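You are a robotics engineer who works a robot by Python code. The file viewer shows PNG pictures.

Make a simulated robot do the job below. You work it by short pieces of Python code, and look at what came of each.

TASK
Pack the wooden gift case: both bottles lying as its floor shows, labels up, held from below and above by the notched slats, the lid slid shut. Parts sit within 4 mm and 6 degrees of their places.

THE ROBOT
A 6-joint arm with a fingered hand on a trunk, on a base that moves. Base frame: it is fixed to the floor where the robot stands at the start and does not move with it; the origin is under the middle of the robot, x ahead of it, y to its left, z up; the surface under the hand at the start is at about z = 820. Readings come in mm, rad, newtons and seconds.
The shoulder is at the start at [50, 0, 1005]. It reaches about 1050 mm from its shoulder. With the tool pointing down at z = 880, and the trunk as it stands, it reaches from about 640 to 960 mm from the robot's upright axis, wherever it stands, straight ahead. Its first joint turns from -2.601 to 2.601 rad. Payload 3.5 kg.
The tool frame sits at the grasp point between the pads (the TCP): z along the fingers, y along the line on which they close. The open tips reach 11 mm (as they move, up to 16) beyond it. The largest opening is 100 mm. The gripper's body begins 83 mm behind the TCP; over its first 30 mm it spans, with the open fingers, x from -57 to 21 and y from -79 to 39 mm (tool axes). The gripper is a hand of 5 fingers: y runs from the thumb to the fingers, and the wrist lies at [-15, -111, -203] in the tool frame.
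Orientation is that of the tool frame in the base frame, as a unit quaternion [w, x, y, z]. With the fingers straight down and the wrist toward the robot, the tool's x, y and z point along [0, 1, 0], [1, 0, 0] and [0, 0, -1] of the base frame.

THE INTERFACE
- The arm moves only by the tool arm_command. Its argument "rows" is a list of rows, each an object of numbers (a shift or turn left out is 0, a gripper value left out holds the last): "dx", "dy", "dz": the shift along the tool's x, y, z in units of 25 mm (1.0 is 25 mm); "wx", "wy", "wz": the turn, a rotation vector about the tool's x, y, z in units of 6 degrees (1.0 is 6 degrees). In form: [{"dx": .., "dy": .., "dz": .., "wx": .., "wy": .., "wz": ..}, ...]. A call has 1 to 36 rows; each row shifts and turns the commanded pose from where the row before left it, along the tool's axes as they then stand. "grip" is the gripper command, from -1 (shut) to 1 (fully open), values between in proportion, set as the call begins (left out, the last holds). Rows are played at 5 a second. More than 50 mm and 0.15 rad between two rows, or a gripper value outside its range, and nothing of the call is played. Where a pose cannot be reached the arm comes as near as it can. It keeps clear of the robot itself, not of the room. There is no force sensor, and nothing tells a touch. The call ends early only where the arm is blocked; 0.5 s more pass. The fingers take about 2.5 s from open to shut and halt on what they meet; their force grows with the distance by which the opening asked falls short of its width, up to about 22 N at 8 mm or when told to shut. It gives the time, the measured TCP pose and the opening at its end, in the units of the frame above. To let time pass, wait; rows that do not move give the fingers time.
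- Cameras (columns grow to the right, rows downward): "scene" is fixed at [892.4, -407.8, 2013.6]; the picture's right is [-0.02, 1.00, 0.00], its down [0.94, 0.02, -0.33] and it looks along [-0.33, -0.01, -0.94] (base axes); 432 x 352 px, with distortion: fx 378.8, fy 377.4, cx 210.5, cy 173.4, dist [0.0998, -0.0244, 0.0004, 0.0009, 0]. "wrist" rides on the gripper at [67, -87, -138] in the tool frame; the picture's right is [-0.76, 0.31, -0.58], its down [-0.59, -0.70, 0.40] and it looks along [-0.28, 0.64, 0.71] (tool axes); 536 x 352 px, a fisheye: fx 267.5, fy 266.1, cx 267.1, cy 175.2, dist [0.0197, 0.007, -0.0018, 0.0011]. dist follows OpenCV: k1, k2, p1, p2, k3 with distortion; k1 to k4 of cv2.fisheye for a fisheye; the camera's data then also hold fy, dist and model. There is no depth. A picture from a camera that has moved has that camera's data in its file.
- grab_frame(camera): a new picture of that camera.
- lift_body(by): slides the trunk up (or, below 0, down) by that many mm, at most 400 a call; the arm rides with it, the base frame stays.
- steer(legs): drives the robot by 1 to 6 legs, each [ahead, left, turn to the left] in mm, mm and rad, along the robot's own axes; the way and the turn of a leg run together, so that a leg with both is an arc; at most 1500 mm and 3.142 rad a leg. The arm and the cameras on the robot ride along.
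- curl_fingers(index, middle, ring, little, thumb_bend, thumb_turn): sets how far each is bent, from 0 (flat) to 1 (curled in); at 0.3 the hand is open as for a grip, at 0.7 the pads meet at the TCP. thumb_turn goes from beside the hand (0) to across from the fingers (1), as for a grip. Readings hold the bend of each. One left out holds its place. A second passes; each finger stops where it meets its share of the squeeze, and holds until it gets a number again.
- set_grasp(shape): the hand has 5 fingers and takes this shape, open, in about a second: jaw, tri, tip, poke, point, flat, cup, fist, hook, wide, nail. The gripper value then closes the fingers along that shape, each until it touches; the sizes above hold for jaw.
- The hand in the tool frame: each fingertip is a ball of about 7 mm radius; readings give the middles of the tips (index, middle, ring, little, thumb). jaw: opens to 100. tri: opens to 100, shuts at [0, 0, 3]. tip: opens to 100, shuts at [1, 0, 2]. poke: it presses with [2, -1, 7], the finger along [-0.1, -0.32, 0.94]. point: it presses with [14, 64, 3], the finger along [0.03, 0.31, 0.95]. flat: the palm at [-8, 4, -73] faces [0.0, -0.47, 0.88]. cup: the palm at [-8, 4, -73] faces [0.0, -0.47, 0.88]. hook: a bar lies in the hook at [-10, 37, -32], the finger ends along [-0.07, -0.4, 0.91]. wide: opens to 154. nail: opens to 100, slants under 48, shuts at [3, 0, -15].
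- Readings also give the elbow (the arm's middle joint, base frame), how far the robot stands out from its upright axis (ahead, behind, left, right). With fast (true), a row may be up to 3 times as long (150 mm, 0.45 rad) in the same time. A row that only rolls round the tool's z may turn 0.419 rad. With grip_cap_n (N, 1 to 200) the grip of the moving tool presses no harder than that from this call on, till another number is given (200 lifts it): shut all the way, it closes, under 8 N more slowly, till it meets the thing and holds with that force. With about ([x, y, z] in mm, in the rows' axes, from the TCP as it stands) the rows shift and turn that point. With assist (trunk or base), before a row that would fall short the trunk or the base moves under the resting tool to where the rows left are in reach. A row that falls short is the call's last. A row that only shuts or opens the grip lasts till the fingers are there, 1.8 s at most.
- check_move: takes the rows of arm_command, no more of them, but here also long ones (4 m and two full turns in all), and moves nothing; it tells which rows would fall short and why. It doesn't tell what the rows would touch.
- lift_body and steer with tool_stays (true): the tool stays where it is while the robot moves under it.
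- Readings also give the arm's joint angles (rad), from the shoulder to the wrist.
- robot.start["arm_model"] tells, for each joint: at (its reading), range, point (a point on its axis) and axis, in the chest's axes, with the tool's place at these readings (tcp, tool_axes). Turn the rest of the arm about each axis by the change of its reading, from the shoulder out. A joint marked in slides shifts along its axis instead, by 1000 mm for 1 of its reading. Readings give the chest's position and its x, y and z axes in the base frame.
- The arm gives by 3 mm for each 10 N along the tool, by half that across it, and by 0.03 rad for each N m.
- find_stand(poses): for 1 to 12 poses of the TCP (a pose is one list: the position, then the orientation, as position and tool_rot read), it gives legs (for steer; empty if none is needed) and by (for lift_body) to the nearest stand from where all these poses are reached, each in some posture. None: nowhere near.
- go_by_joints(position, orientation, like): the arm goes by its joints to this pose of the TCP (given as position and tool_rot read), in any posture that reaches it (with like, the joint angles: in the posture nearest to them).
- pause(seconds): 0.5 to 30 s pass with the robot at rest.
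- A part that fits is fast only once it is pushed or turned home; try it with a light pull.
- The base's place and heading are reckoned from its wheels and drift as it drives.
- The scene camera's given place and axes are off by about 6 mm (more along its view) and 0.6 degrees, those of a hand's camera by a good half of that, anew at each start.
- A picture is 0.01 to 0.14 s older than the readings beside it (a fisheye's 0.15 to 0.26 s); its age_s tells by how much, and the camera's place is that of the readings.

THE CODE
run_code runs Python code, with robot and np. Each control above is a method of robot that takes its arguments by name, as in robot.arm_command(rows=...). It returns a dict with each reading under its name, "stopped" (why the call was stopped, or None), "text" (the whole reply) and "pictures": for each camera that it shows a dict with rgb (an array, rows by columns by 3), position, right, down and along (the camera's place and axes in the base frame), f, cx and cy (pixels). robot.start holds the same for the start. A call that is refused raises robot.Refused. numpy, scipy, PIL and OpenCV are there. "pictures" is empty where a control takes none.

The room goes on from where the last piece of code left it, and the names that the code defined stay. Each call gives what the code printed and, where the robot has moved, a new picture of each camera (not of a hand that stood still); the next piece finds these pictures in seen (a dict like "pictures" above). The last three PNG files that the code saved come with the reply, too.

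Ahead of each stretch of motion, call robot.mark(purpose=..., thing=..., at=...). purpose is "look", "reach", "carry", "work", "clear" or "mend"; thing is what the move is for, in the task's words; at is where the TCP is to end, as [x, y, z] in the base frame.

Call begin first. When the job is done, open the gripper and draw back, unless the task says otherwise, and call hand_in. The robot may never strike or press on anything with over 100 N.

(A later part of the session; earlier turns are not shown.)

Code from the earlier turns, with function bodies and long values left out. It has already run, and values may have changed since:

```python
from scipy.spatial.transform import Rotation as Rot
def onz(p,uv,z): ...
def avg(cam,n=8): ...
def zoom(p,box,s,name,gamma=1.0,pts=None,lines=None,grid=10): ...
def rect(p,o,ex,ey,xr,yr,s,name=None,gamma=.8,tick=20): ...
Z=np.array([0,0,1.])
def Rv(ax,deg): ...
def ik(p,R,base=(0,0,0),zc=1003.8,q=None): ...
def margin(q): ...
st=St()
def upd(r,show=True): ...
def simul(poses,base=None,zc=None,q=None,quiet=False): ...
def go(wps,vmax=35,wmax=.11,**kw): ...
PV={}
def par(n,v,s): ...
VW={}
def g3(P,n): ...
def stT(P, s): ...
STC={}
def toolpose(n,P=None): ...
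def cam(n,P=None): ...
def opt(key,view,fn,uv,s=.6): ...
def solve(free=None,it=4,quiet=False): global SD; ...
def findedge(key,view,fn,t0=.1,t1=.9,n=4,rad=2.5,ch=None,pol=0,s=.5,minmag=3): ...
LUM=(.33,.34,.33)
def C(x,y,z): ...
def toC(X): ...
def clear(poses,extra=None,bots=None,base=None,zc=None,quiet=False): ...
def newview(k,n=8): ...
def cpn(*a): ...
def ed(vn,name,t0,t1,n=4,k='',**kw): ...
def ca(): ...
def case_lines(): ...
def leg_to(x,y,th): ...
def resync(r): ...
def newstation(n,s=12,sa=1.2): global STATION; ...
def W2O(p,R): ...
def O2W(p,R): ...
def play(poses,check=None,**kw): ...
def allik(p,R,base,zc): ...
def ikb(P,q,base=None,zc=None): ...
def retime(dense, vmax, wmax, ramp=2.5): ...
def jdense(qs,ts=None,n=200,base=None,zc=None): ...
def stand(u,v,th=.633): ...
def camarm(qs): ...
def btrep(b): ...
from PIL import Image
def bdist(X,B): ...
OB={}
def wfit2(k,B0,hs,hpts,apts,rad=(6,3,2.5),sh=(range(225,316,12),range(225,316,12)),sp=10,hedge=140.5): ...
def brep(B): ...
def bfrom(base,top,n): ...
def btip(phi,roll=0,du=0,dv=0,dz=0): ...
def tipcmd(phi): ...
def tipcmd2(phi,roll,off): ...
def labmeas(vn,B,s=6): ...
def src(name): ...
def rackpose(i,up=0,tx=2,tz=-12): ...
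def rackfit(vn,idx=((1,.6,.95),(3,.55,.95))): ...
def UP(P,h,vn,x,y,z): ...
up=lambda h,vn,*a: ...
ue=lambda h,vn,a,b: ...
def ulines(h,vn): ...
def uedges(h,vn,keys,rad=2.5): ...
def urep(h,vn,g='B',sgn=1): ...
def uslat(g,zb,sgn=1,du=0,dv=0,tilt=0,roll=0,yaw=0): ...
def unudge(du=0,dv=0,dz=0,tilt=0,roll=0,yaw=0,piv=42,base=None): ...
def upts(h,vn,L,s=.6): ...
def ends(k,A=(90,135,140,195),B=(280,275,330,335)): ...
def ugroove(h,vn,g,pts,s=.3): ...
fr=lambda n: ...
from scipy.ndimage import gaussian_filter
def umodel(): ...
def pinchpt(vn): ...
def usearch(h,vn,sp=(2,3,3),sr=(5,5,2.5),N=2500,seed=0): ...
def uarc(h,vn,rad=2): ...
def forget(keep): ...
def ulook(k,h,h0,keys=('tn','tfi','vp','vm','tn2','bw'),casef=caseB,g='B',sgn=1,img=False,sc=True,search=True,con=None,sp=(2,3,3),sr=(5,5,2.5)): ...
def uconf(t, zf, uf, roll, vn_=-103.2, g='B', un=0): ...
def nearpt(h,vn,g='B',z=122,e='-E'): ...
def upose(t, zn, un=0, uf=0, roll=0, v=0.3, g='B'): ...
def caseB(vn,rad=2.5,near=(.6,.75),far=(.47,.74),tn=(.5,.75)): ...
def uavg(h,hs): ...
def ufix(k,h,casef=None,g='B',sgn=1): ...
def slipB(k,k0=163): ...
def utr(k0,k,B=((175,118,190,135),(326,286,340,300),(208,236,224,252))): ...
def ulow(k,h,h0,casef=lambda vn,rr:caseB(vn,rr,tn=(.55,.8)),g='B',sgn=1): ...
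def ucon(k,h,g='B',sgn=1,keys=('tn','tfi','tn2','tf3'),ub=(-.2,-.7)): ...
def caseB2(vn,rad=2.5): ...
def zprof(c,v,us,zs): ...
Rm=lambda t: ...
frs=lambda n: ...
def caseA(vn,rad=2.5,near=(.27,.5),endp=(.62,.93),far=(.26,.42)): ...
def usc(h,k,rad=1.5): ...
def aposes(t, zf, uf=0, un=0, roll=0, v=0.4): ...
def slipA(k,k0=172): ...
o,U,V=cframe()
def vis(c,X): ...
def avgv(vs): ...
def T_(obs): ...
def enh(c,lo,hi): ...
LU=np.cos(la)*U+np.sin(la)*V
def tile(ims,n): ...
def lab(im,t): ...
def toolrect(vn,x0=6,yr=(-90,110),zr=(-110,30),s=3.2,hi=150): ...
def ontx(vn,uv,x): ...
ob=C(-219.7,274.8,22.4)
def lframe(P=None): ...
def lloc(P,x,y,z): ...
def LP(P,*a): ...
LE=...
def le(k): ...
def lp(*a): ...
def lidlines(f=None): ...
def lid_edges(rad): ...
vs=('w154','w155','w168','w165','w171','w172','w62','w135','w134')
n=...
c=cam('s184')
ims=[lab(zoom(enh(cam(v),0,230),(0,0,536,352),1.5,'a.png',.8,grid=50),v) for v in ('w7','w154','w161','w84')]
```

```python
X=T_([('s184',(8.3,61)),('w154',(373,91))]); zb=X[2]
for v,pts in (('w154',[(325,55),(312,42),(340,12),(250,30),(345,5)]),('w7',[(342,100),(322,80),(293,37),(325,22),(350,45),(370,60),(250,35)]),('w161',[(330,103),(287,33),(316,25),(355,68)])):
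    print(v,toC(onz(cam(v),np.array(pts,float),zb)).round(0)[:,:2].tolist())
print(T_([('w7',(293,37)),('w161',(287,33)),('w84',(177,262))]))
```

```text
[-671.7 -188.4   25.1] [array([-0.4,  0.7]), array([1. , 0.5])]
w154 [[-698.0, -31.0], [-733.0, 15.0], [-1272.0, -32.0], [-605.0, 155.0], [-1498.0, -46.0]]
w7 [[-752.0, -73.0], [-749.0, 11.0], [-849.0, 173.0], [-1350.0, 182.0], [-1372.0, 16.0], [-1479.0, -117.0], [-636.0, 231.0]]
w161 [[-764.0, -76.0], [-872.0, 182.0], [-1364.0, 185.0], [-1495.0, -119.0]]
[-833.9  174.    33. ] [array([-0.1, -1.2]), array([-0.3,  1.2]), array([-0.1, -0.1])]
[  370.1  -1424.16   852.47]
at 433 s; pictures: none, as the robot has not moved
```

```python
def Rlid(phi,Rl):
    f=np.radians(phi); z=Rl[:,0]*np.cos(f)-Rl[:,2]*np.sin(f); y=-Rl[:,2]*np.cos(f)-Rl[:,0]*np.sin(f); return np.c_[np.cross(y,z),y,z]
def lidtool(ol,Rl,phi,tipt,tipl):
    R=Rlid(phi,Rl); return ol+Rl@np.array(tipl,float)-R@np.array(tipt,float),R
Rc_=np.c_[U,np.cross(Z,U),Z]
def keyposes(phi=0):
    ol,Rl=lframe(); tt=(-3,31,4)
    return {'pre':lidtool(ol,Rl,phi,tt,(-50,0,-5)),'grip':lidtool(ol,Rl,phi,tt,(36,0,-12.5)),'lift':lidtool(ol+Z*150-U*60,Rl,phi,tt,(36,0,-8)),
      'ins':lidtool(C(-540,0,130),Rc_,phi,tt,(36,0,-8)),'mid':lidtool(C(-400,0,112),Rc_,phi,tt,(36,0,-8)),'end':lidtool(C(-250,0,112),Rc_,phi,tt,(36,0,-8)),'shut':lidtool(C(-183,0,112),Rc_,phi,tt,(-7,0,5))}
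KP=keyposes()
for (u_,v_,zc) in ((-280,-508,1210),(-400,-520,1150),(-480,-520,1150),(-480,-520,1050),(-480,-540,1210)):
    b=stand(u_,v_,.0); print('stand',u_,v_,zc)
    for k,P in KP.items():
        p,R=W2O(*P); best=[]
        for th in (.662,):
            sols=allik(p,R,(b[0],b[1],th),zc); sols=sorted(sols,key=lambda q:-margin(q).min())
        print('  ',k,[(q.round(2).tolist(),margin(q).min().round(2),camarm([q])[0].round(0)) for q in sols[:2]])
```

```text
stand -280 -508 1210
   pre [([1.29, 1.28, 0.0, 0.33, 0.88, -1.61, 1.17], np.float64(0.02), np.float64(49.0)), ([1.29, 1.28, 0.0, 0.33, -2.27, 1.61, -1.97], np.float64(0.02), np.float64(49.0))]
   grip [([1.18, 1.27, 0.0, 0.31, 0.91, -1.52, 1.22], np.float64(0.08), np.float64(49.0)), ([1.18, 1.27, 0.0, 0.31, -2.23, 1.52, -1.92], np.float64(0.08), np.float64(49.0))]
   lift [([1.25, 1.46, 0.0, 0.29, 0.9, -1.7, 1.33], np.float64(0.15), np.float64(49.0)), ([1.25, 1.46, 0.0, 0.29, -2.25, 1.7, -1.81], np.float64(0.15), np.float64(49.0))]
   ins [([1.76, 1.38, 0.0, 0.2, -2.46, 2.03, -2.26], np.float64(-0.03), np.float64(49.0)), ([1.77, 1.38, 0.0, 0.2, 0.68, -2.03, 0.88], np.float64(-0.03), np.float64(49.0))]
   mid [([1.59, 1.33, 0.0, 0.11, -2.39, 1.88, -2.16], np.float64(0.13), np.float64(49.0)), ([1.59, 1.33, 0.0, 0.11, 0.75, -1.88, 0.98], np.float64(0.13), np.float64(49.0))]
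   end [([1.35, 1.29, 0.0, 0.04, -2.29, 1.69, -2.02], np.float64(0.17), np.float64(49.0)), ([1.35, 1.29, 0.0, 0.04, 0.85, -1.69, 1.12], np.float64(0.17), np.float64(49.0))]
   shut [([1.3, 1.31, 0.0, 0.03, -2.28, 1.67, -1.97], np.float64(0.12), np.float64(49.0)), ([1.3, 1.31, 0.0, 0.03, 0.86, -1.67, 1.17], np.float64(0.12), np.float64(49.0))]
stand -400 -520 1150
   pre [([1.13, 1.35, 0.0, 0.3, 0.92, -1.54, 1.32], np.float64(0.14), np.float64(49.0)), ([1.13, 1.35, 0.0, 0.3, -2.23, 1.54, -1.82], np.float64(0.14), np.float64(49.0))]
   grip [([1.02, 1.34, 0.0, 0.29, 0.94, -1.44, 1.38], np.float64(0.16), np.float64(49.0)), ([1.02, 1.34, 0.0, 0.29, -2.21, 1.44, -1.77], np.float64(0.16), np.float64(49.0))]
   lift [([1.1, 1.54, 0.0, 0.28, 0.92, -1.63, 1.49], np.float64(0.22), np.float64(49.0)), ([1.1, 1.54, 0.0, 0.28, -2.22, 1.63, -1.65], np.float64(0.22), np.float64(49.0))]
   ins [([1.61, 1.46, 0.0, 0.12, -2.36, 1.99, -2.08], np.float64(0.02), np.float64(49.0)), ([1.61, 1.46, 0.0, 0.12, 0.78, -1.99, 1.07], np.float64(0.02), np.float64(49.0))]
   mid [([1.39, 1.41, 0.0, 0.05, -2.29, 1.8, -1.96], np.float64(0.2), np.float64(49.0)), ([1.39, 1.41, 0.0, 0.05, 0.85, -1.8, 1.18], np.float64(0.2), np.float64(49.0))]
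   end [([1.1, 1.4, 0.0, 0.01, -2.23, 1.57, -1.79], np.float64(0.04), np.float64(49.0)), ([1.1, 1.4, 0.0, 0.01, 0.91, -1.57, 1.36], np.float64(0.04), np.float64(49.0))]
   shut [([1.05, 1.43, 0.0, 0.01, -2.22, 1.55, -1.74], np.float64(0.02), np.float64(49.0)), ([1.05, 1.43, 0.0, 0.01, 0.92, -1.55, 1.41], np.float64(0.02), np.float64(49.0))]
stand -480 -520 1150
   pre [([1.03, 1.35, 0.0, 0.29, 0.93, -1.45, 1.38], np.float64(0.17), np.float64(49.0)), ([1.02, 1.35, 0.0, 0.29, -2.21, 1.45, -1.76], np.float64(0.17), np.float64(49.0))]
   grip [([0.91, 1.34, 0.0, 0.29, 0.95, -1.36, 1.44], np.float64(0.15), np.float64(49.0)), ([0.91, 1.34, 0.0, 0.29, -2.19, 1.36, -1.7], np.float64(0.15), np.float64(49.0))]
   lift [([0.99, 1.54, 0.0, 0.27, 0.93, -1.54, 1.55], np.float64(0.24), np.float64(49.0)), ([0.99, 1.54, 0.0, 0.27, -2.22, 1.54, -1.59], np.float64(0.24), np.float64(49.0))]
   ins [([1.49, 1.45, 0.0, 0.08, -2.32, 1.9, -1.99], np.float64(0.11), np.float64(49.0)), ([1.49, 1.45, 0.0, 0.08, 0.82, -1.9, 1.15], np.float64(0.11), np.float64(49.0))]
   mid [([1.24, 1.4, 0.0, 0.02, -2.26, 1.68, -1.87], np.float64(0.1), np.float64(49.0)), ([1.24, 1.4, 0.0, 0.02, 0.89, -1.68, 1.27], np.float64(0.1), np.float64(49.0))]
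   end [([0.94, 1.4, 0.0, 0.01, -2.21, 1.44, -1.69], np.float64(0.03), np.float64(49.0)), ([0.94, 1.4, 0.0, 0.01, 0.94, -1.44, 1.45], np.float64(0.03), np.float64(49.0))]
   shut [([0.89, 1.43, 0.0, 0.01, -2.2, 1.42, -1.64], np.float64(0.03), np.float64(49.0)), ([0.89, 1.43, 0.0, 0.01, 0.94, -1.42, 1.5], np.float64(0.03), np.float64(49.0))]
stand -480 -520 1050
   pre [([1.03, 1.48, 0.0, 0.27, 0.93, -1.53, 1.48], np.float64(0.24), np.float64(49.0)), ([1.03, 1.48, 0.0, 0.27, -2.22, 1.53, -1.66], np.float64(0.24), np.float64(49.0))]
   grip [([0.91, 1.47, 0.0, 0.28, 0.93, -1.43, 1.54], np.float64(0.22), np.float64(49.0)), ([0.91, 1.47, 0.0, 0.28, -2.21, 1.43, -1.6], np.float64(0.22), np.float64(49.0))]
   lift [([0.99, 1.67, 0.0, 0.27, 0.93, -1.62, 1.66], np.float64(0.23), np.float64(49.0)), ([0.99, 1.67, 0.0, 0.27, -2.21, 1.62, -1.48], np.float64(0.23), np.float64(49.0))]
   ins [([1.49, 1.63, 0.0, 0.07, -2.26, 2.02, -1.85], np.float64(-0.01), np.float64(49.0)), ([1.49, 1.63, 0.0, 0.07, 0.88, -2.02, 1.29], np.float64(-0.01), np.float64(49.0))]
   mid [([1.24, 1.6, 0.0, 0.02, -2.23, 1.81, -1.71], np.float64(0.07), np.float64(49.0)), ([1.24, 1.6, 0.0, 0.02, 0.91, -1.81, 1.43], np.float64(0.07), np.float64(49.0))]
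   end [([0.94, 1.61, 0.0, 0.0, -2.22, 1.56, -1.52], np.float64(0.0), np.float64(49.0)), ([0.94, 1.61, 0.0, -0.0, 0.92, -1.56, 1.62], np.float64(-0.0), np.float64(49.0))]
   shut [([0.89, 1.63, 0.0, 0.0, -2.22, 1.54, -1.47], np.float64(0.01), np.float64(49.0)), ([0.89, 1.63, 0.0, 0.0, 0.92, -1.54, 1.67], np.float64(0.01), np.float64(49.0))]
stand -480 -540 1210
   pre [([1.02, 1.28, 0.0, 0.32, 0.94, -1.41, 1.32], np.float64(0.03), np.float64(49.0)), ([1.02, 1.28, 0.0, 0.32, -2.2, 1.41, -1.82], np.float64(0.03), np.float64(49.0))]
   grip [([0.91, 1.27, 0.0, 0.33, 0.96, -1.32, 1.38], np.float64(0.01), np.float64(49.0)), ([0.91, 1.27, 0.0, 0.33, -2.18, 1.32, -1.76], np.float64(0.01), np.float64(49.0))]
   lift [([0.99, 1.46, 0.0, 0.3, 0.93, -1.5, 1.49], np.float64(0.15), np.float64(49.0)), ([0.99, 1.46, 0.0, 0.3, -2.21, 1.5, -1.65], np.float64(0.14), np.float64(49.0))]
   ins [([1.47, 1.35, 0.0, 0.1, -2.33, 1.82, -2.06], np.float64(0.19), np.float64(49.0)), ([1.47, 1.35, 0.0, 0.1, 0.81, -1.82, 1.08], np.float64(0.19), np.float64(49.0))]
   mid [([1.23, 1.3, 0.0, 0.06, -2.26, 1.61, -1.94], np.float64(0.23), np.float64(49.0)), ([1.23, 1.3, 0.0, 0.06, 0.88, -1.61, 1.2], np.float64(0.23), np.float64(49.0))]
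   end [([0.94, 1.29, 0.0, 0.04, -2.19, 1.38, -1.78], np.float64(0.16), np.float64(49.0)), ([0.94, 1.29, 0.0, 0.04, 0.95, -1.38, 1.36], np.float64(0.16), np.float64(49.0))]
   shut [([0.89, 1.32, 0.0, 0.04, -2.19, 1.35, -1.73], np.float64(0.15), np.float64(49.0)), ([0.89, 1.32, 0.0, 0.04, 0.95, -1.35, 1.41], np.float64(0.15), np.float64(49.0))]
at 433 s; pictures: none, as the robot has not moved
```

```python
def Rlid(phi,Rl,psi=0):
    f=np.radians(phi); fw=Rv(Rl[:,2],psi*np.sign(np.cross(U,V)[2]))@Rl[:,0]; z=fw*np.cos(f)-Rl[:,2]*np.sin(f); y=-Rl[:,2]*np.cos(f)-fw*np.sin(f); return np.c_[np.cross(y,z),y,z]
def lidtool(ol,Rl,phi,psi,tipt,tipl):
    R=Rlid(phi,Rl,psi); return ol+Rl@np.array(tipl,float)-R@np.array(tipt,float),R
def keyposes(phi=0,psi=20):
    ol,Rl=lframe(); tt=(-11,31,5)
    return {'pre':lidtool(ol,Rl,phi,psi,tt,(-70,0,20)),'grip':lidtool(ol,Rl,phi,psi,tt,(35,0,-13)),'lift':lidtool(ol+Z*150-U*60,Rl,phi,psi,tt,(35,0,-8)),
      'ins':lidtool(C(-550,0,135),Rc_,phi,psi,tt,(35,0,-8)),'mid':lidtool(C(-400,0,112),Rc_,phi,psi,tt,(35,0,-8)),'end':lidtool(C(-250,0,112),Rc_,phi,psi,tt,(35,0,-8)),'shut':lidtool(C(-183,0,112),Rc_,phi,psi,tt,(-7,0,8))}
print(toC(C(0,0,0)+Rlid(0,Rc_,20)[:,2]))
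for (u_,v_) in ((-276,-508),(-276,-570),(-330,-570),(-380,-570),(-330,-590)):
  for phi in (-8,8):
    KP=keyposes(phi,20); b=stand(u_,v_,.662); qs=np.array([ik(*W2O(*P),b,1210,[1.1,1.3,0,.2,.9,-1.3,1.3]) for P in KP.values()])
    print((u_,v_,phi),'q4',qs[:,3].round(3),'q6',qs[:,5].round(2),'q7',qs[:,6].round(1))
```

```text
[0.94 0.34 0.  ]
(-276, -508, -8) q4 [ 0.28  0.26  0.23  0.17  0.07 -0.01 -0.02] q6 [-1.42 -1.27 -1.44 -1.9  -1.71 -1.47 -1.44] q7 [1.3 1.3 1.5 1.1 1.1 1.2 1.2]
(-276, -508, 8) q4 [ 0.26  0.25  0.23  0.14  0.04 -0.03 -0.04] q6 [-1.36 -1.22 -1.43 -1.79 -1.61 -1.4  -1.38] q7 [1.4 1.5 1.6 1.1 1.2 1.4 1.4]
(-276, -570, -8) q4 [0.33 0.32 0.29 0.21 0.12 0.05 0.03] q6 [-1.4  -1.27 -1.42 -1.85 -1.67 -1.45 -1.42] q7 [1.3 1.3 1.5 1.1 1.2 1.3 1.3]
(-276, -570, 8) q4 [0.32 0.3  0.29 0.18 0.1  0.03 0.02] q6 [-1.36 -1.23 -1.42 -1.76 -1.58 -1.39 -1.37] q7 [1.5 1.5 1.6 1.2 1.3 1.4 1.5]
(-330, -570, -8) q4 [0.31 0.31 0.28 0.17 0.09 0.03 0.02] q6 [-1.34 -1.21 -1.36 -1.8  -1.6  -1.36 -1.32] q7 [1.3 1.4 1.5 1.2 1.2 1.3 1.3]
(-330, -570, 8) q4 [0.3  0.3  0.28 0.15 0.07 0.02 0.01] q6 [-1.3  -1.18 -1.37 -1.71 -1.52 -1.31 -1.29] q7 [1.5 1.6 1.7 1.2 1.3 1.5 1.6]
(-380, -570, -8) q4 [0.3  0.3  0.27 0.14 0.07 0.02 0.01] q6 [-1.29 -1.15 -1.3  -1.75 -1.52 -1.27 -1.23] q7 [1.4 1.4 1.5 1.2 1.2 1.3 1.4]
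(-380, -570, 8) q4 [0.29 0.3  0.27 0.12 0.05 0.01 0.01] q6 [-1.26 -1.13 -1.33 -1.66 -1.45 -1.23 -1.22] q7 [1.6 1.6 1.7 1.3 1.4 1.6 1.6]
(-330, -590, -8) q4 [0.33 0.33 0.3  0.19 0.11 0.05 0.04] q6 [-1.34 -1.21 -1.36 -1.79 -1.59 -1.35 -1.32] q7 [1.4 1.4 1.5 1.2 1.2 1.3 1.4]
(-330, -590, 8) q4 [0.32 0.32 0.3  0.16 0.09 0.04 0.03] q6 [-1.3  -1.18 -1.37 -1.7  -1.51 -1.31 -1.29] q7 [1.5 1.6 1.7 1.2 1.3 1.5 1.6]
at 433 s; pictures: none, as the robot has not moved
```

```python
SB=stand(-335,-570,.662); b0=st.r['robot x, y, heading']; zc=st.r['chest position'][2]
ol,Rl=lframe(); Plook=lidtool(ol,Rl,4,20,(-11,31,5),(-120,0,70))
q_look=ik(*W2O(*Plook),SB,zc,[1.1,1.3,0,.2,.9,-1.3,1.3]); print(q_look,SB,leg_to(*SB))
q0=np.array(st.r['joint angles'])
P1=(st.cp+Z*80,st.cR); q1=ikb(P1,q0); P2=(st.cp+Z*120,st.cR); q2=ikb(P2,q1)
qm=(q2+q_look)/2; qm[1]=q2[1]+.03; qm[3]=.17
dense=jdense([q1,qm,q_look],ts=[0,.5,1])
# blend the start onto the true commanded pose
d0=P1[0]-dense[0][0]; dR=Rot.from_matrix(P1[1]@dense[0][1].T).as_rotvec()
dense=[(p+d0*(1-i/199),Rot.from_rotvec(dR*(1-i/199)).as_matrix()@R) for i,(p,R) in enumerate(dense)]
rowsB=retime(dense,42,.135)
qs=simul(rowsB,q=q1); print(camarm(qs).min())
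OPEN=np.array([[6,40,3,8],[-11,40,5,8],[-28,40,1,8],[-43,38,-14,8],[0,-40,3,8],[0,-50,-20,10],[6,35,-32,10],[-28,35,-32,10.]])
clear([O2W(*P) for P in rowsB],OPEN,bots={})
for P in rowsB[::3]+rowsB[-1:]: print(toC(O2W(*P)[0]).round(0),end=' ')
```

```text
[ 1.27  1.39  0.    0.31  0.87 -1.39  1.48] (np.float64(-159.30039345630897), np.float64(-708.4128860117888), 0.662) [-83.39054576921221, 17.935540679913277, 0.0]
n 33 min margins [1.29 0.73 9.   0.11 1.99 0.61 1.52] min|q6| 1.27 end q [ 1.27  1.39  0.    0.31  0.87 -1.39  1.48] max step [0.03 0.02 0.   0.01 0.01 0.01 0.1 ]
24.14502839409832
{'held/case': (48.4, 0, 1)}
[102.   7. 179.] [ 86.  40. 210.] [ 63.  77. 238.] [ 37. 115. 260.] [  5. 155. 278.] [-31. 197. 292.] [-74. 238. 291.] [-121.  274.  272.] [-171.  304.  238.] [-222.  327.  193.] [-274.  341.  139.] [-288.  344.  123.]
at 433 s; pictures: none, as the robot has not moved
```

```python
qm=(q2+q_look)/2; qm[1]=q1[1]-.06; qm[3]=.17
dense=jdense([q1,qm,q_look],ts=[0,.5,1])
d0=P1[0]-dense[0][0]; dR=Rot.from_matrix(P1[1]@dense[0][1].T).as_rotvec()
dense=[(p+d0*(1-i/199),Rot.from_rotvec(dR*(1-i/199)).as_matrix()@R) for i,(p,R) in enumerate(dense)]
rowsB=retime(dense,42,.135); qs=simul(rowsB,q=q1); print(camarm(qs).min())
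cl=clear([O2W(*P) for P in rowsB],OPEN,bots={})
for P in rowsB[::3]+rowsB[-1:]: print(toC(O2W(*P)[0]).round(0),end=' ')
if min(v[0] for v in cl.values())>35:
    robot.mark(purpose='clear',thing='upper notched slat',at=[float(x) for x in P1[0]])
    r=go([P1],vmax=22)
    newview(185); ufix(185,'vh',caseA,'A',-1)
```

```text
n 32 min margins [1.29 0.73 9.   0.11 1.99 0.61 1.52] min|q6| 1.27 end q [ 1.27  1.39  0.    0.31  0.87 -1.39  1.48] max step [0.03 0.01 0.   0.01 0.01 0.01 0.1 ]
24.14522944508353
{'held/case': (26.6, 7, 2)}
[101.   6. 176.] [ 81.  29. 176.] [ 58.  59. 177.] [ 33.  92. 178.] [  4. 129. 179.] [-30. 169. 179.] [-70. 209. 176.] [-117.  249.  169.] [-170.  286.  157.] [-229.  318.  142.] [-283.  342.  124.] [-288.  344.  123.]
at 433 s; pictures: none, as the robot has not moved
```

```python
qm=(q2+q_look)/2; qm[1]=q1[1]-.015; qm[3]=.17
dense=jdense([q1,qm,q_look],ts=[0,.5,1])
d0=P1[0]-dense[0][0]; dR=Rot.from_matrix(P1[1]@dense[0][1].T).as_rotvec()
dense=[(p+d0*(1-i/199),Rot.from_rotvec(dR*(1-i/199)).as_matrix()@R) for i,(p,R) in enumerate(dense)]
rowsB=retime(dense,42,.135); qs=simul(rowsB,q=q1); print(camarm(qs).min())
cl=clear([O2W(*P) for P in rowsB],OPEN,bots={})
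if min(v[0] for v in cl.values())>33:
    robot.mark(purpose='clear',thing='upper notched slat',at=[float(x) for x in P1[0]])
    r=go([P1],vmax=22)
    newview(185)
```

```text
n 32 min margins [1.29 0.73 9.   0.11 1.99 0.61 1.52] min|q6| 1.27 end q [ 1.27  1.39  0.    0.31  0.87 -1.39  1.48] max step [0.03 0.01 0.   0.01 0.01 0.01 0.1 ]
24.14583231877478
{'held/case': (39.7, 6, 2)}
t 435.2 stopped None pos [ 523.3 -467.4  994.5] err [ 1.67  0.75 -2.08] rot err deg [-0.03  0.17 -0.13] gap 25.4
 q [0.518, 1.557, 0.0, 0.065, 0.541, -1.262, -1.243] chest [-83.2, -672.9, 1209.4] base [-82.5, -671.3, 0.662]
 tips [[5.6, 19.3, 4.6], [-11.0, 18.7, 3.2], [-23.4, -21.8, -48.6], [-32.7, -19.5, -56.1], [0.6, -20.8, 2.6]] bend [0.61, 0.6, 0.99, 1.0, 0.6, 1.0]
at 435 s; pictures: scene, wrist
```

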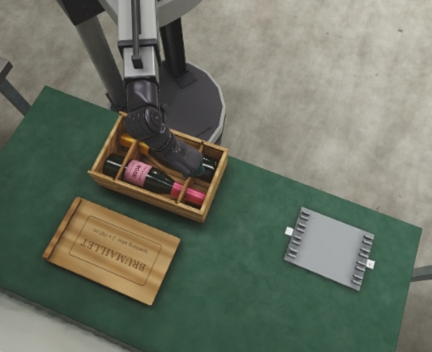

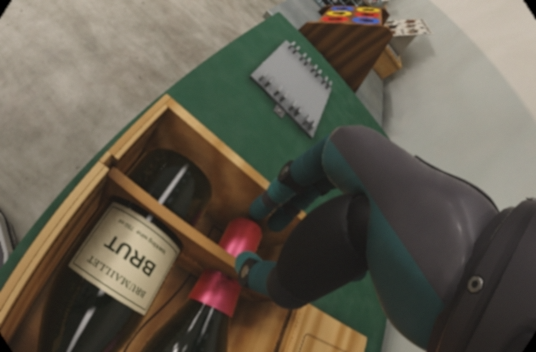

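```python
ol,Rl=lframe(); Pg=lidtool(ol,Rl,4,20,(-11,31,5),(35,0,-13))
robot.mark(purpose='reach',thing='lid',at=[float(x) for x in W2O(*Pg)[0]])
r=play(rowsB,grip=0.0)
if r is not None and r['stopped'] is None:
    r=robot.steer(legs=[leg_to(*SB)]); resync(r); newstation('D1'); newview(186)
```

```text
t 442.7 stopped None pos [ 727.1 -943.5  941.9] err [ 2.32  0.43 -1.72] rot err deg [ 0.09 -0.09  0.03] gap 77.2
 q [1.267, 1.389, 0.0, 0.307, 0.871, -1.389, 1.487] chest [-84.0, -674.4, 1209.1] base [-82.5, -671.3, 0.662]
 tips [[6.2, 44.7, 3.2], [-11.5, 44.8, 4.3], [-28.5, 46.5, 0.6], [-43.3, 45.2, -17.2], [1.0, -46.4, 3.1]] bend [0.4, 0.4, 0.39, 0.39, 0.39, 0.99]
t 444.2 stopped None pos [ 651.5 -978.2  942.9] err [0. 0. 0.] rot err deg [0. 0. 0.] gap 77.2
 q [1.269, 1.389, 0.0, 0.307, 0.871, -1.391, 1.487] chest [-160.5, -711.1, 1209.4] base [-158.7, -708.6, 0.668]
 tips [[6.2, 44.7, 3.2], [-11.5, 44.8, 4.3], [-28.5, 46.5, 0.6], [-43.3, 45.2, -17.2], [1.0, -46.4, 3.1]] bend [0.4, 0.4, 0.39, 0.39, 0.39, 0.99]
at 444 s; pictures: scene, wrist
```

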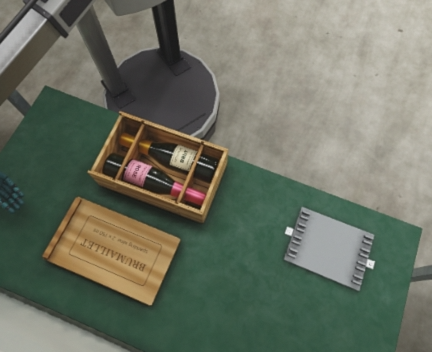

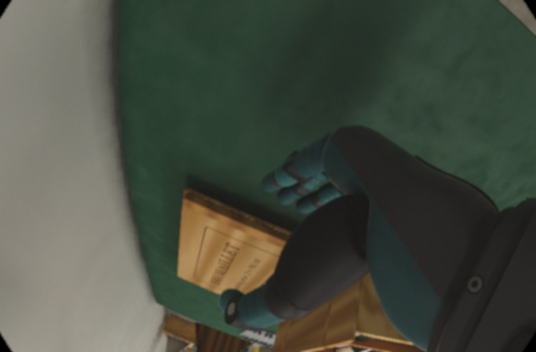

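```python
zoom(enh(cam('w186'),0,200),(150,150,420,352),5,'a.png',.8,lines=lidlines()+case_lines(),grid=20)
zoom(enh(cam('w186'),0,70),(165,160,305,250),10,'b.png',.8,grid=10)
rect(cam('s186'),C(0,0,100),-U,-V,(-210,210),(-130,130),3.4,'c.png',gamma=.7)
print(toC(cam('w186')['position']))
```

```text
[-493.66  299.68  213.79]
at 444 s; pictures: a.png, b.png, c.png
```

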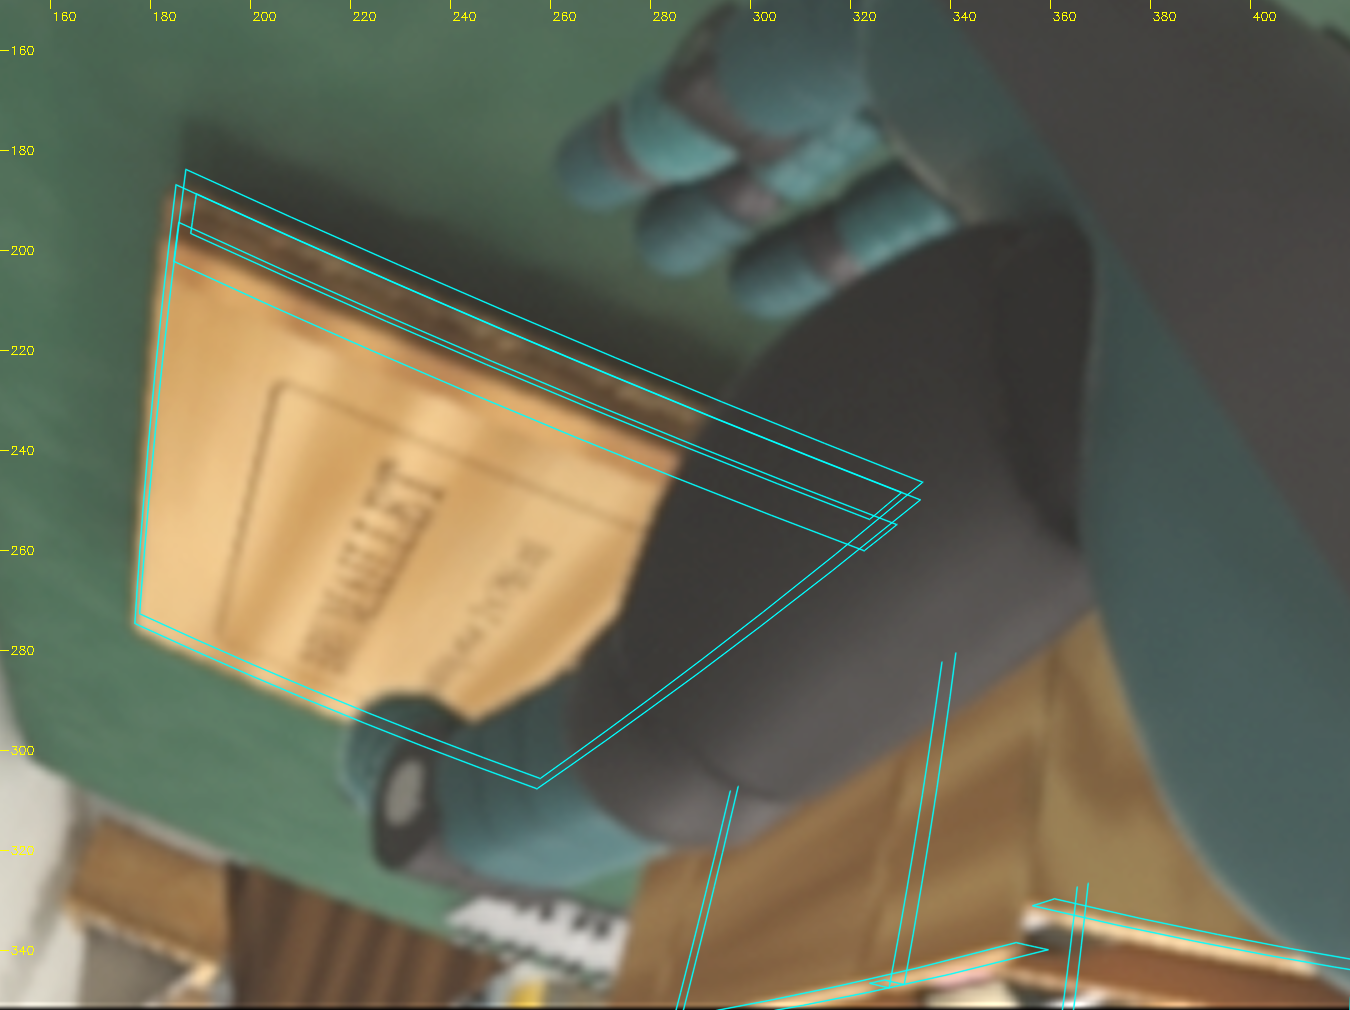

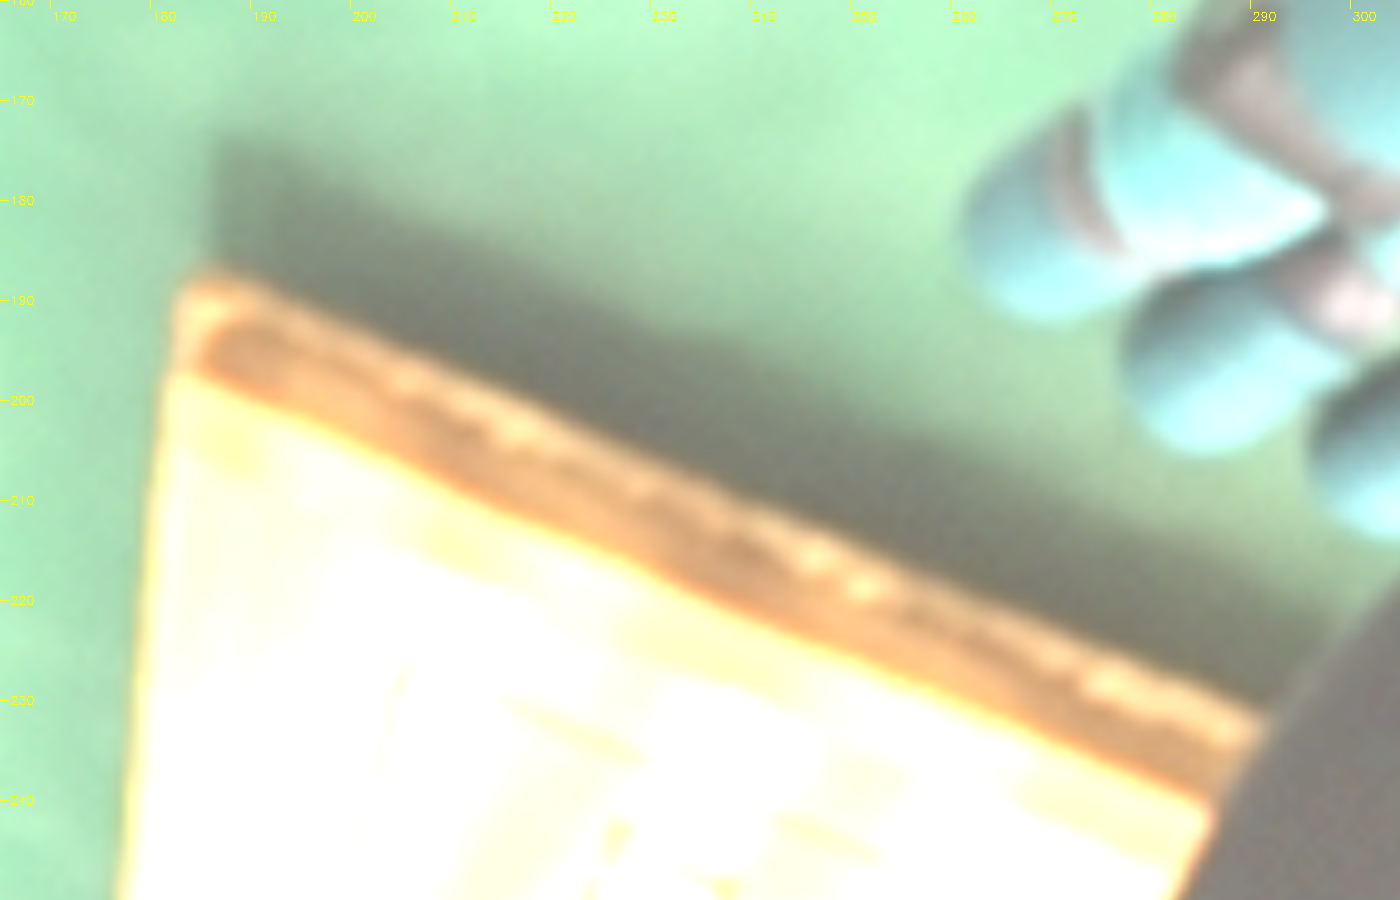

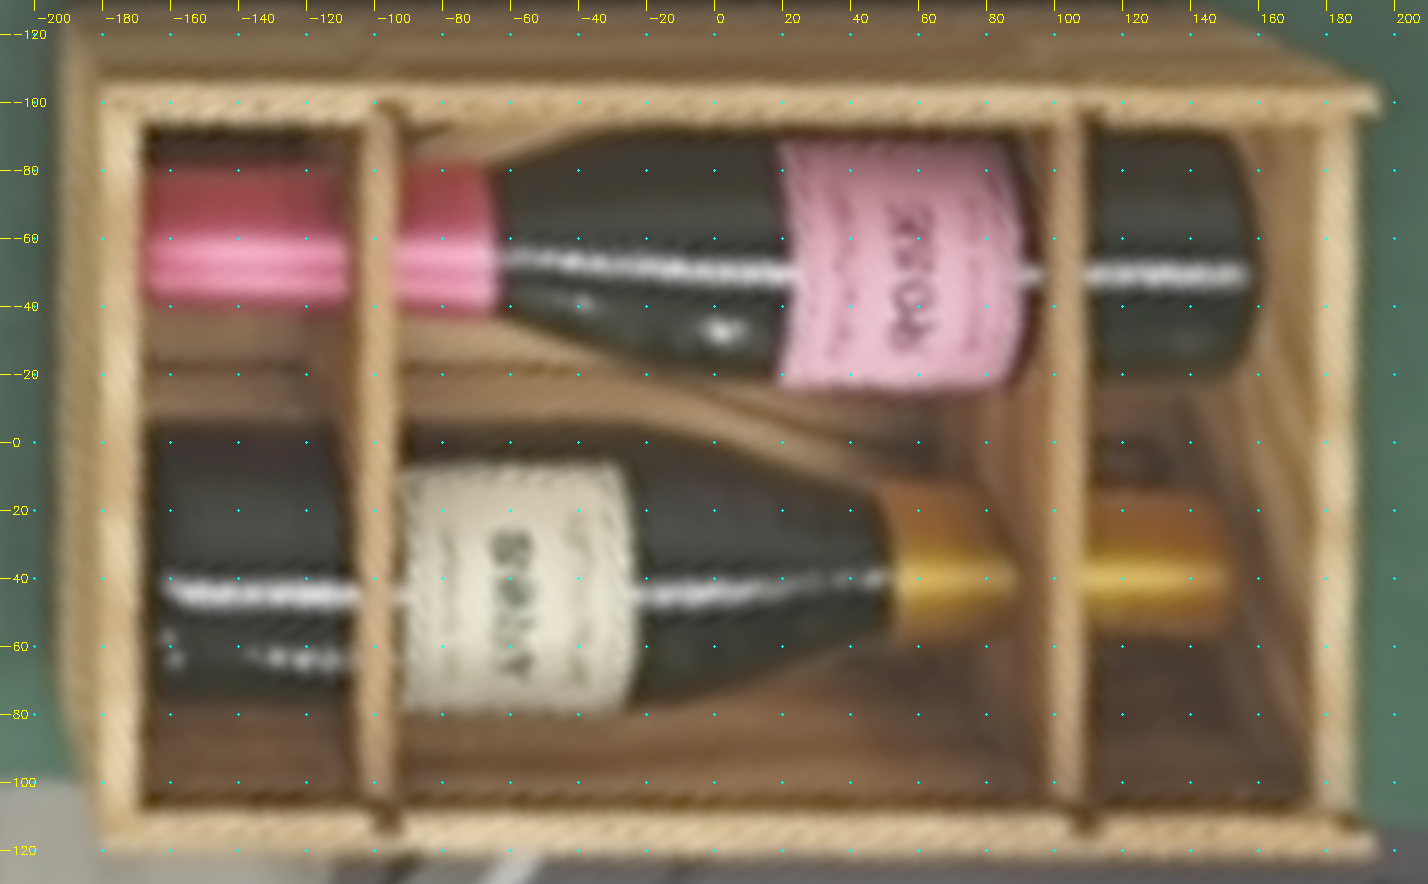

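```python
forget(['none'])
vn='w186'
opt('a1',vn,lp('L','-W','T'),(176.5,275.5),1.); opt('a2',vn,lp(0,'-W',0),(185.5,186.5),1.); opt('a3',vn,cpn('-L','W','H'),(354.5,332),1.5)
fr=lambda n:n.startswith(('D1t','D1w',vn))
solve(fr)
def lidA(vn,rad,bb=(.05,.62),ft=(.1,.95),Ft=(.55,.95)):
    n=[]
    def E(k,t0,t1,m=5,ch=(1,-.7,0),s=.5): n.append(len(findedge('L'+vn+k,vn,le(k),t0,t1,m,rad=rad,ch=ch,s=s)))
    E('ft',*ft,7); 
    if Ft: E('Ft',*Ft,4)
    E('bb',1-bb[1],1-bb[0],6,ch=LUM); E('Bb',1-bb[1],1-bb[0],6,s=.7); return n
for rad in (2.5,1.6):
    n=lidA(vn,rad); n.append(len(ed(vn,'endm',.1,.6,4,rad=rad))); solve(fr,it=2)
print(n,g3(PV,'D1t'),g3(PV,'D1w'),g3(PV,vn+'t'),g3(PV,vn+'w'),{k:round(SD[k],2) for k in SD if k.startswith('D1')})
w=avg('wrist',30); c=dict(cam(vn)); c['rgb']=w['rgb']
zoom(enh(c,0,200),(150,150,420,352),4,'a.png',.8,lines=lidlines()+case_lines(),grid=20)
ol,Rl=lframe(); o_=np.r_[ol[:2],PV['zt']]
im=rect(c,o_,Rl[:,1],-Rl[:,0],(-125,60),(-45,40),6,gamma=1,tick=0).astype(float)
ims=[rect(enh(c,10,60),o_,Rl[:,1],-Rl[:,0],(-125,60),(-45,40),6,gamma=1,tick=10)]
imf=np.stack([gaussian_filter(im[...,k],4) for k in range(3)],-1)
ratio=imf[...,0]/np.maximum(imf[...,1],1); ims.append(np.repeat(np.clip((ratio-.6)/.7*255,0,255)[...,None],3,2).astype(np.uint8))
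Image.fromarray(np.vstack(ims)).save('b.png')
for x in range(-30,36,4): print(x,im[int((-x+45)*6)-3:int((-x+45)*6)+3,int(85*6):int(150*6)].mean((0,1)).round(1),im[int((-x+45)*6)-3:int((-x+45)*6)+3,int(32*6):int(42*6)].mean((0,1)).round(1))
```

```text
rms 1.99 worst [('a3', np.float64(3.3)), ('a2', np.float64(0.9)), ('a1', np.float64(0.6))]
rms 1.07 worst [('a3', np.float64(4.0)), ('Lw186bb', np.float64(0.6)), ('Lw186Bb', np.float64(0.6)), ('w186endm', np.float64(0.3)), ('a1', np.float64(0.3)), ('a2', np.float64(0.2))]
rms 1.07 worst [('a3', np.float64(4.0)), ('Lw186Bb', np.float64(0.7)), ('Lw186bb', np.float64(0.6)), ('a1', np.float64(0.3)), ('a2', np.float64(0.3)), ('Lw186ft', np.float64(0.1))]
[7, 4, 6, 6, 4] [-11.57   1.14  -1.44] [ 0.02  0.06 -1.64] [ 0.05  0.49 -0.64] [ 0.01  0.03 -0.  ] {'D1tx': np.float64(1.39), 'D1wx': np.float64(0.08), 'D1ty': np.float64(3.85), 'D1wy': np.float64(0.06), 'D1tz': np.float64(0.64), 'D1wz': np.float64(0.22)}
-30 [44.7 61.6 53.1] [45.  63.4 49.5]
-26 [44.8 61.2 51.6] [44.  61.7 48.1]
-22 [44.7 60.2 49.9] [43.4 59.6 46.5]
-18 [43.2 56.8 45.7] [43.2 58.3 45.7]
-14 [42.  53.9 42.8] [42.6 56.7 45. ]
-10 [40.7 51.4 40.9] [41.7 54.2 43.2]
-6 [39.1 48.  38.5] [40.3 51.5 41.4]
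-2 [36.4 43.4 35.2] [38.9 47.5 39. ]
2 [33.2 37.6 31.3] [35.2 41.5 34.4]
6 [31.5 34.2 29.1] [32.7 37.2 31.7]
10 [30.5 32.3 27.8] [31.5 35.1 30.1]
14 [29.9 31.  26.9] [31.  33.6 29. ]
18 [29.2 29.9 26.1] [29.7 32.2 27.9]
22 [29.  29.2 25.4] [29.2 30.8 26.7]
26 [30.9 28.9 23.9] [31.1 30.5 25.6]
30 [46.  38.6 28.4] [46.  38.7 28.7]
34 [65.  51.3 36. ] [63.1 49.2 34.4]
at 444 s; pictures: a.png, b.png
```

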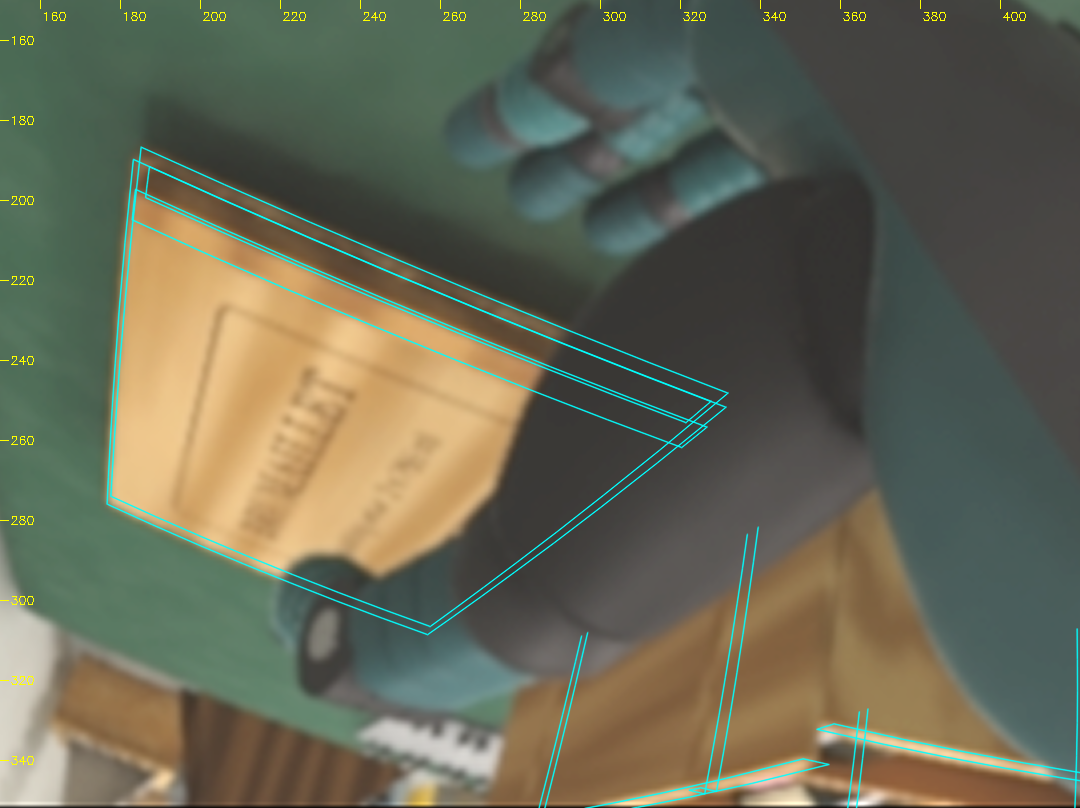

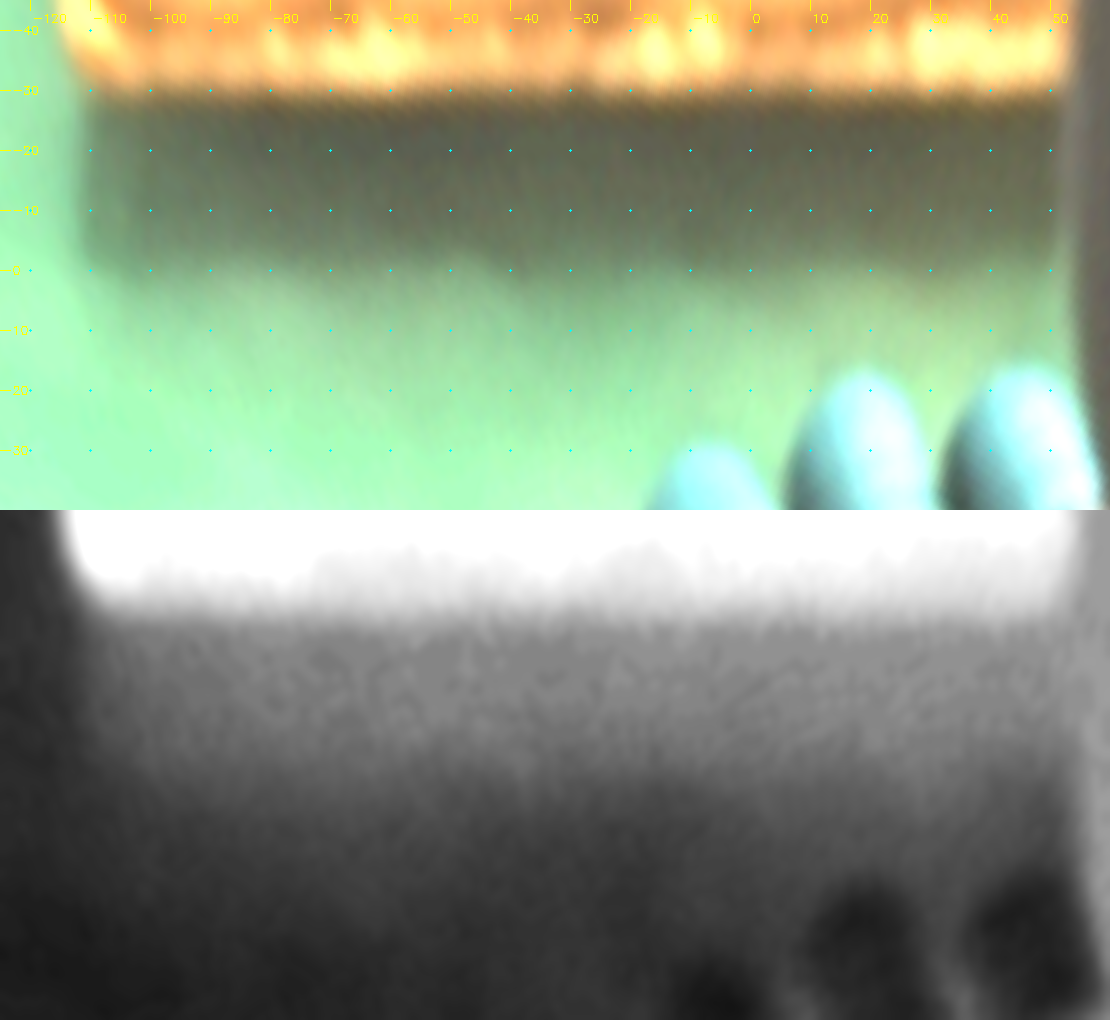

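```python
r=robot.curl_fingers(index=.42,middle=.42,ring=.42,little=.42,thumb_bend=.85,thumb_turn=1); upd(r)
newview(187)
```

```text
t 445.5 stopped None pos [ 651.9 -978.   942.9] err [0.4 0.2 0. ] rot err deg [0. 0. 0.] gap 16.1
 q [1.269, 1.389, 0.0, 0.307, 0.871, -1.391, 1.487] chest [-160.1, -710.9, 1209.4] base [-158.4, -708.4, 0.668]
 tips [[5.8, 42.3, 4.4], [-10.8, 42.6, 4.2], [-27.7, 43.0, 0.5], [-42.9, 42.4, -14.4], [5.8, 12.1, -7.6]] bend [0.42, 0.42, 0.41, 0.42, 0.86, 1.0]
at 445 s; pictures: scene, wrist
```

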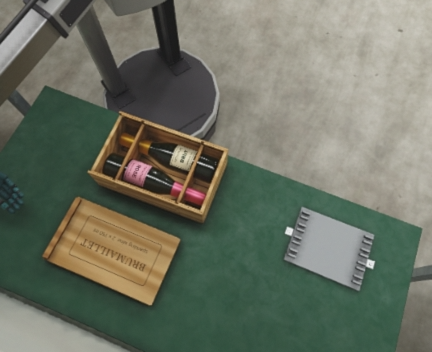

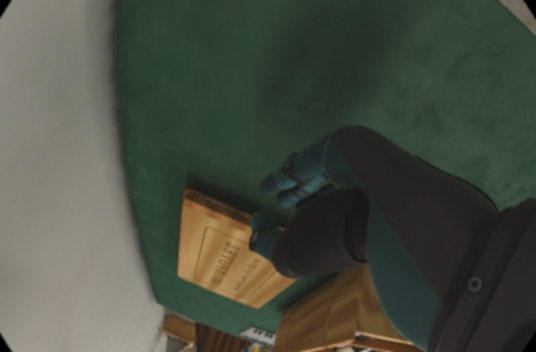

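```python
OB.pop('a3',None)
r=robot.curl_fingers(index=.32,middle=.325,ring=.33,little=.31,thumb_bend=.875,thumb_turn=1); upd(r)
newview(188)
```

```text
t 446.8 stopped None pos [ 651.9 -978.   942.9] err [0.4 0.2 0. ] rot err deg [-0.03 -0.08 -0.07] gap 24.5
 q [1.269, 1.389, 0.0, 0.307, 0.871, -1.391, 1.487] chest [-160.1, -710.9, 1209.4] base [-158.4, -708.5, 0.668]
 tips [[5.8, 52.7, 0.0], [-10.1, 54.8, 4.4], [-27.4, 53.3, 1.4], [-43.5, 53.2, -19.8], [10.7, 14.9, -12.4]] bend [0.32, 0.32, 0.33, 0.31, 1.0, 0.76]
at 447 s; pictures: scene, wrist
```

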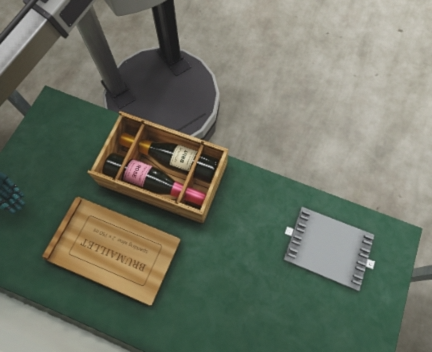

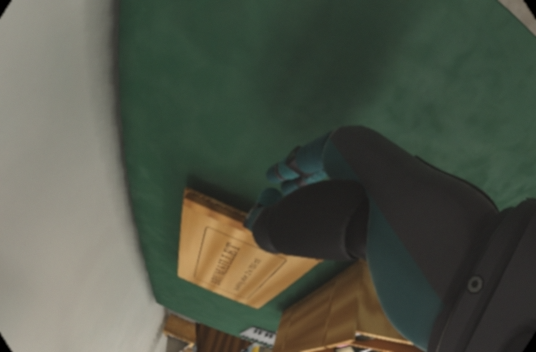

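```python
r=robot.pause(seconds=1.0); upd(r); newview(189)
ims=[]
for v in ('w187','w188','w189'):
    c=cam(v); tp,tR=toolpose(v); t=np.array(VW[v]['r']['fingertips'])
    ims.append(lab(zoom(enh(c,0,120),(230,130,380,290),3.6,'a.png',.75,grid=20,pts=tp+t@tR.T),v))
Image.fromarray(tile(ims,3)).save('a.png')
```

```text
t 447.8 stopped None pos [ 651.9 -978.   942.9] err [0.4 0.2 0. ] rot err deg [-0.03 -0.08 -0.07] gap 31.7
 q [1.269, 1.389, 0.0, 0.307, 0.871, -1.391, 1.487] chest [-160.1, -710.9, 1209.4] base [-158.4, -708.5, 0.668]
 tips [[5.8, 52.7, 0.0], [-10.1, 54.8, 4.4], [-27.4, 53.3, 1.4], [-43.5, 53.2, -19.8], [16.0, 8.6, -6.5]] bend [0.32, 0.32, 0.33, 0.31, 0.4, 0.7]
at 448 s; pictures: scene, wrist, a.png
```

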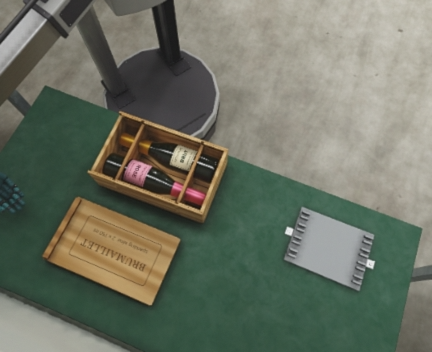

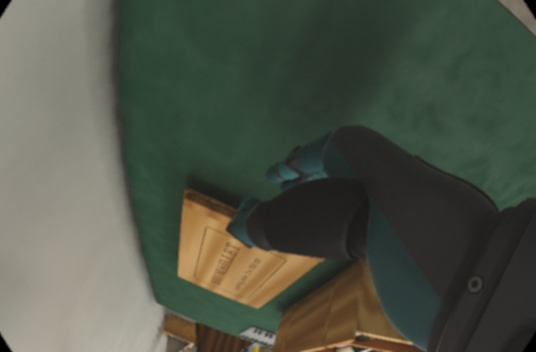

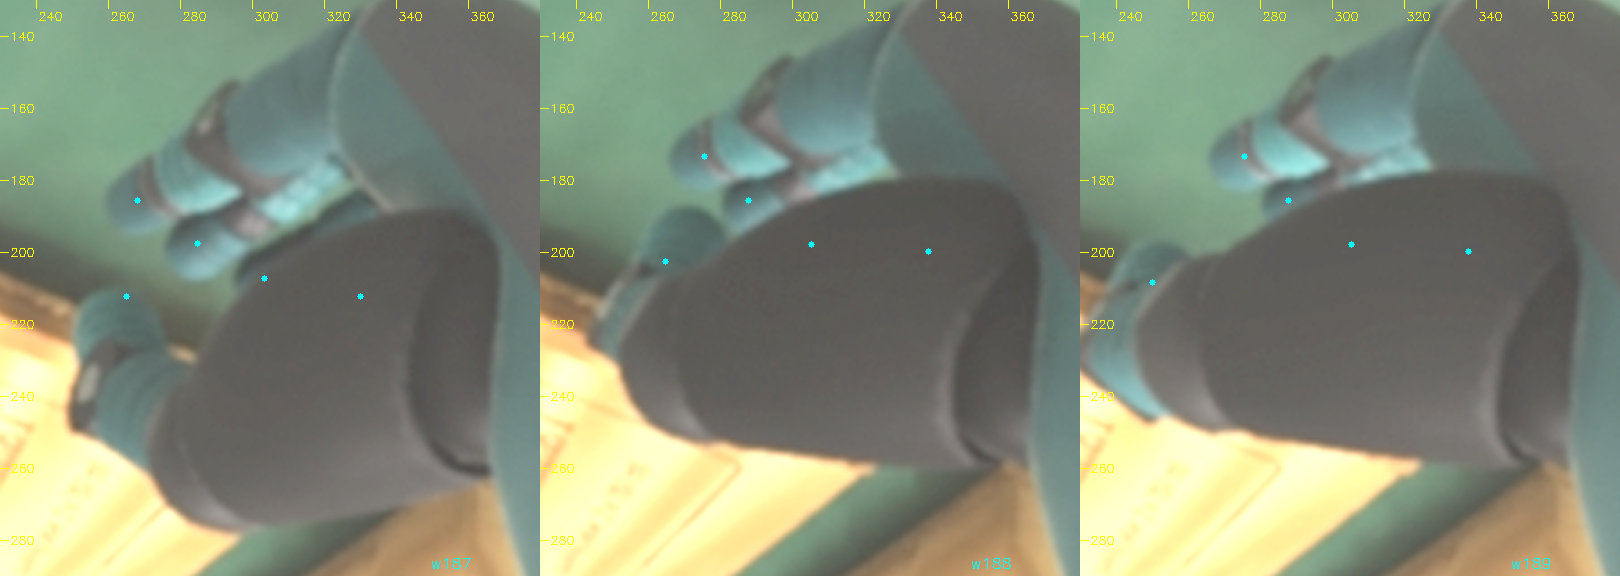

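```python
for i in range(2):
    r=robot.pause(seconds=1.0); upd(r,False); print(r['time'],r['fingertips'][4],r['bend'])
newview(190)
ims=[]
for v in ('w189','w190'):
    c=cam(v); tp,tR=toolpose(v); t=np.array(VW[v]['r']['fingertips'])
    ims.append(lab(zoom(enh(c,0,120),(210,130,380,290),4,'a.png',.75,grid=20,pts=tp+t@tR.T),v))
Image.fromarray(tile(ims,2)).save('a.png')
```

```text
448.8 [5.2, 14.5, -8.9] [0.32, 0.32, 0.33, 0.31, 0.98, 0.83]
449.8 [9.6, 10.3, -4.8] [0.32, 0.32, 0.33, 0.31, 0.45, 0.98]
at 450 s; pictures: scene, wrist, a.png
```

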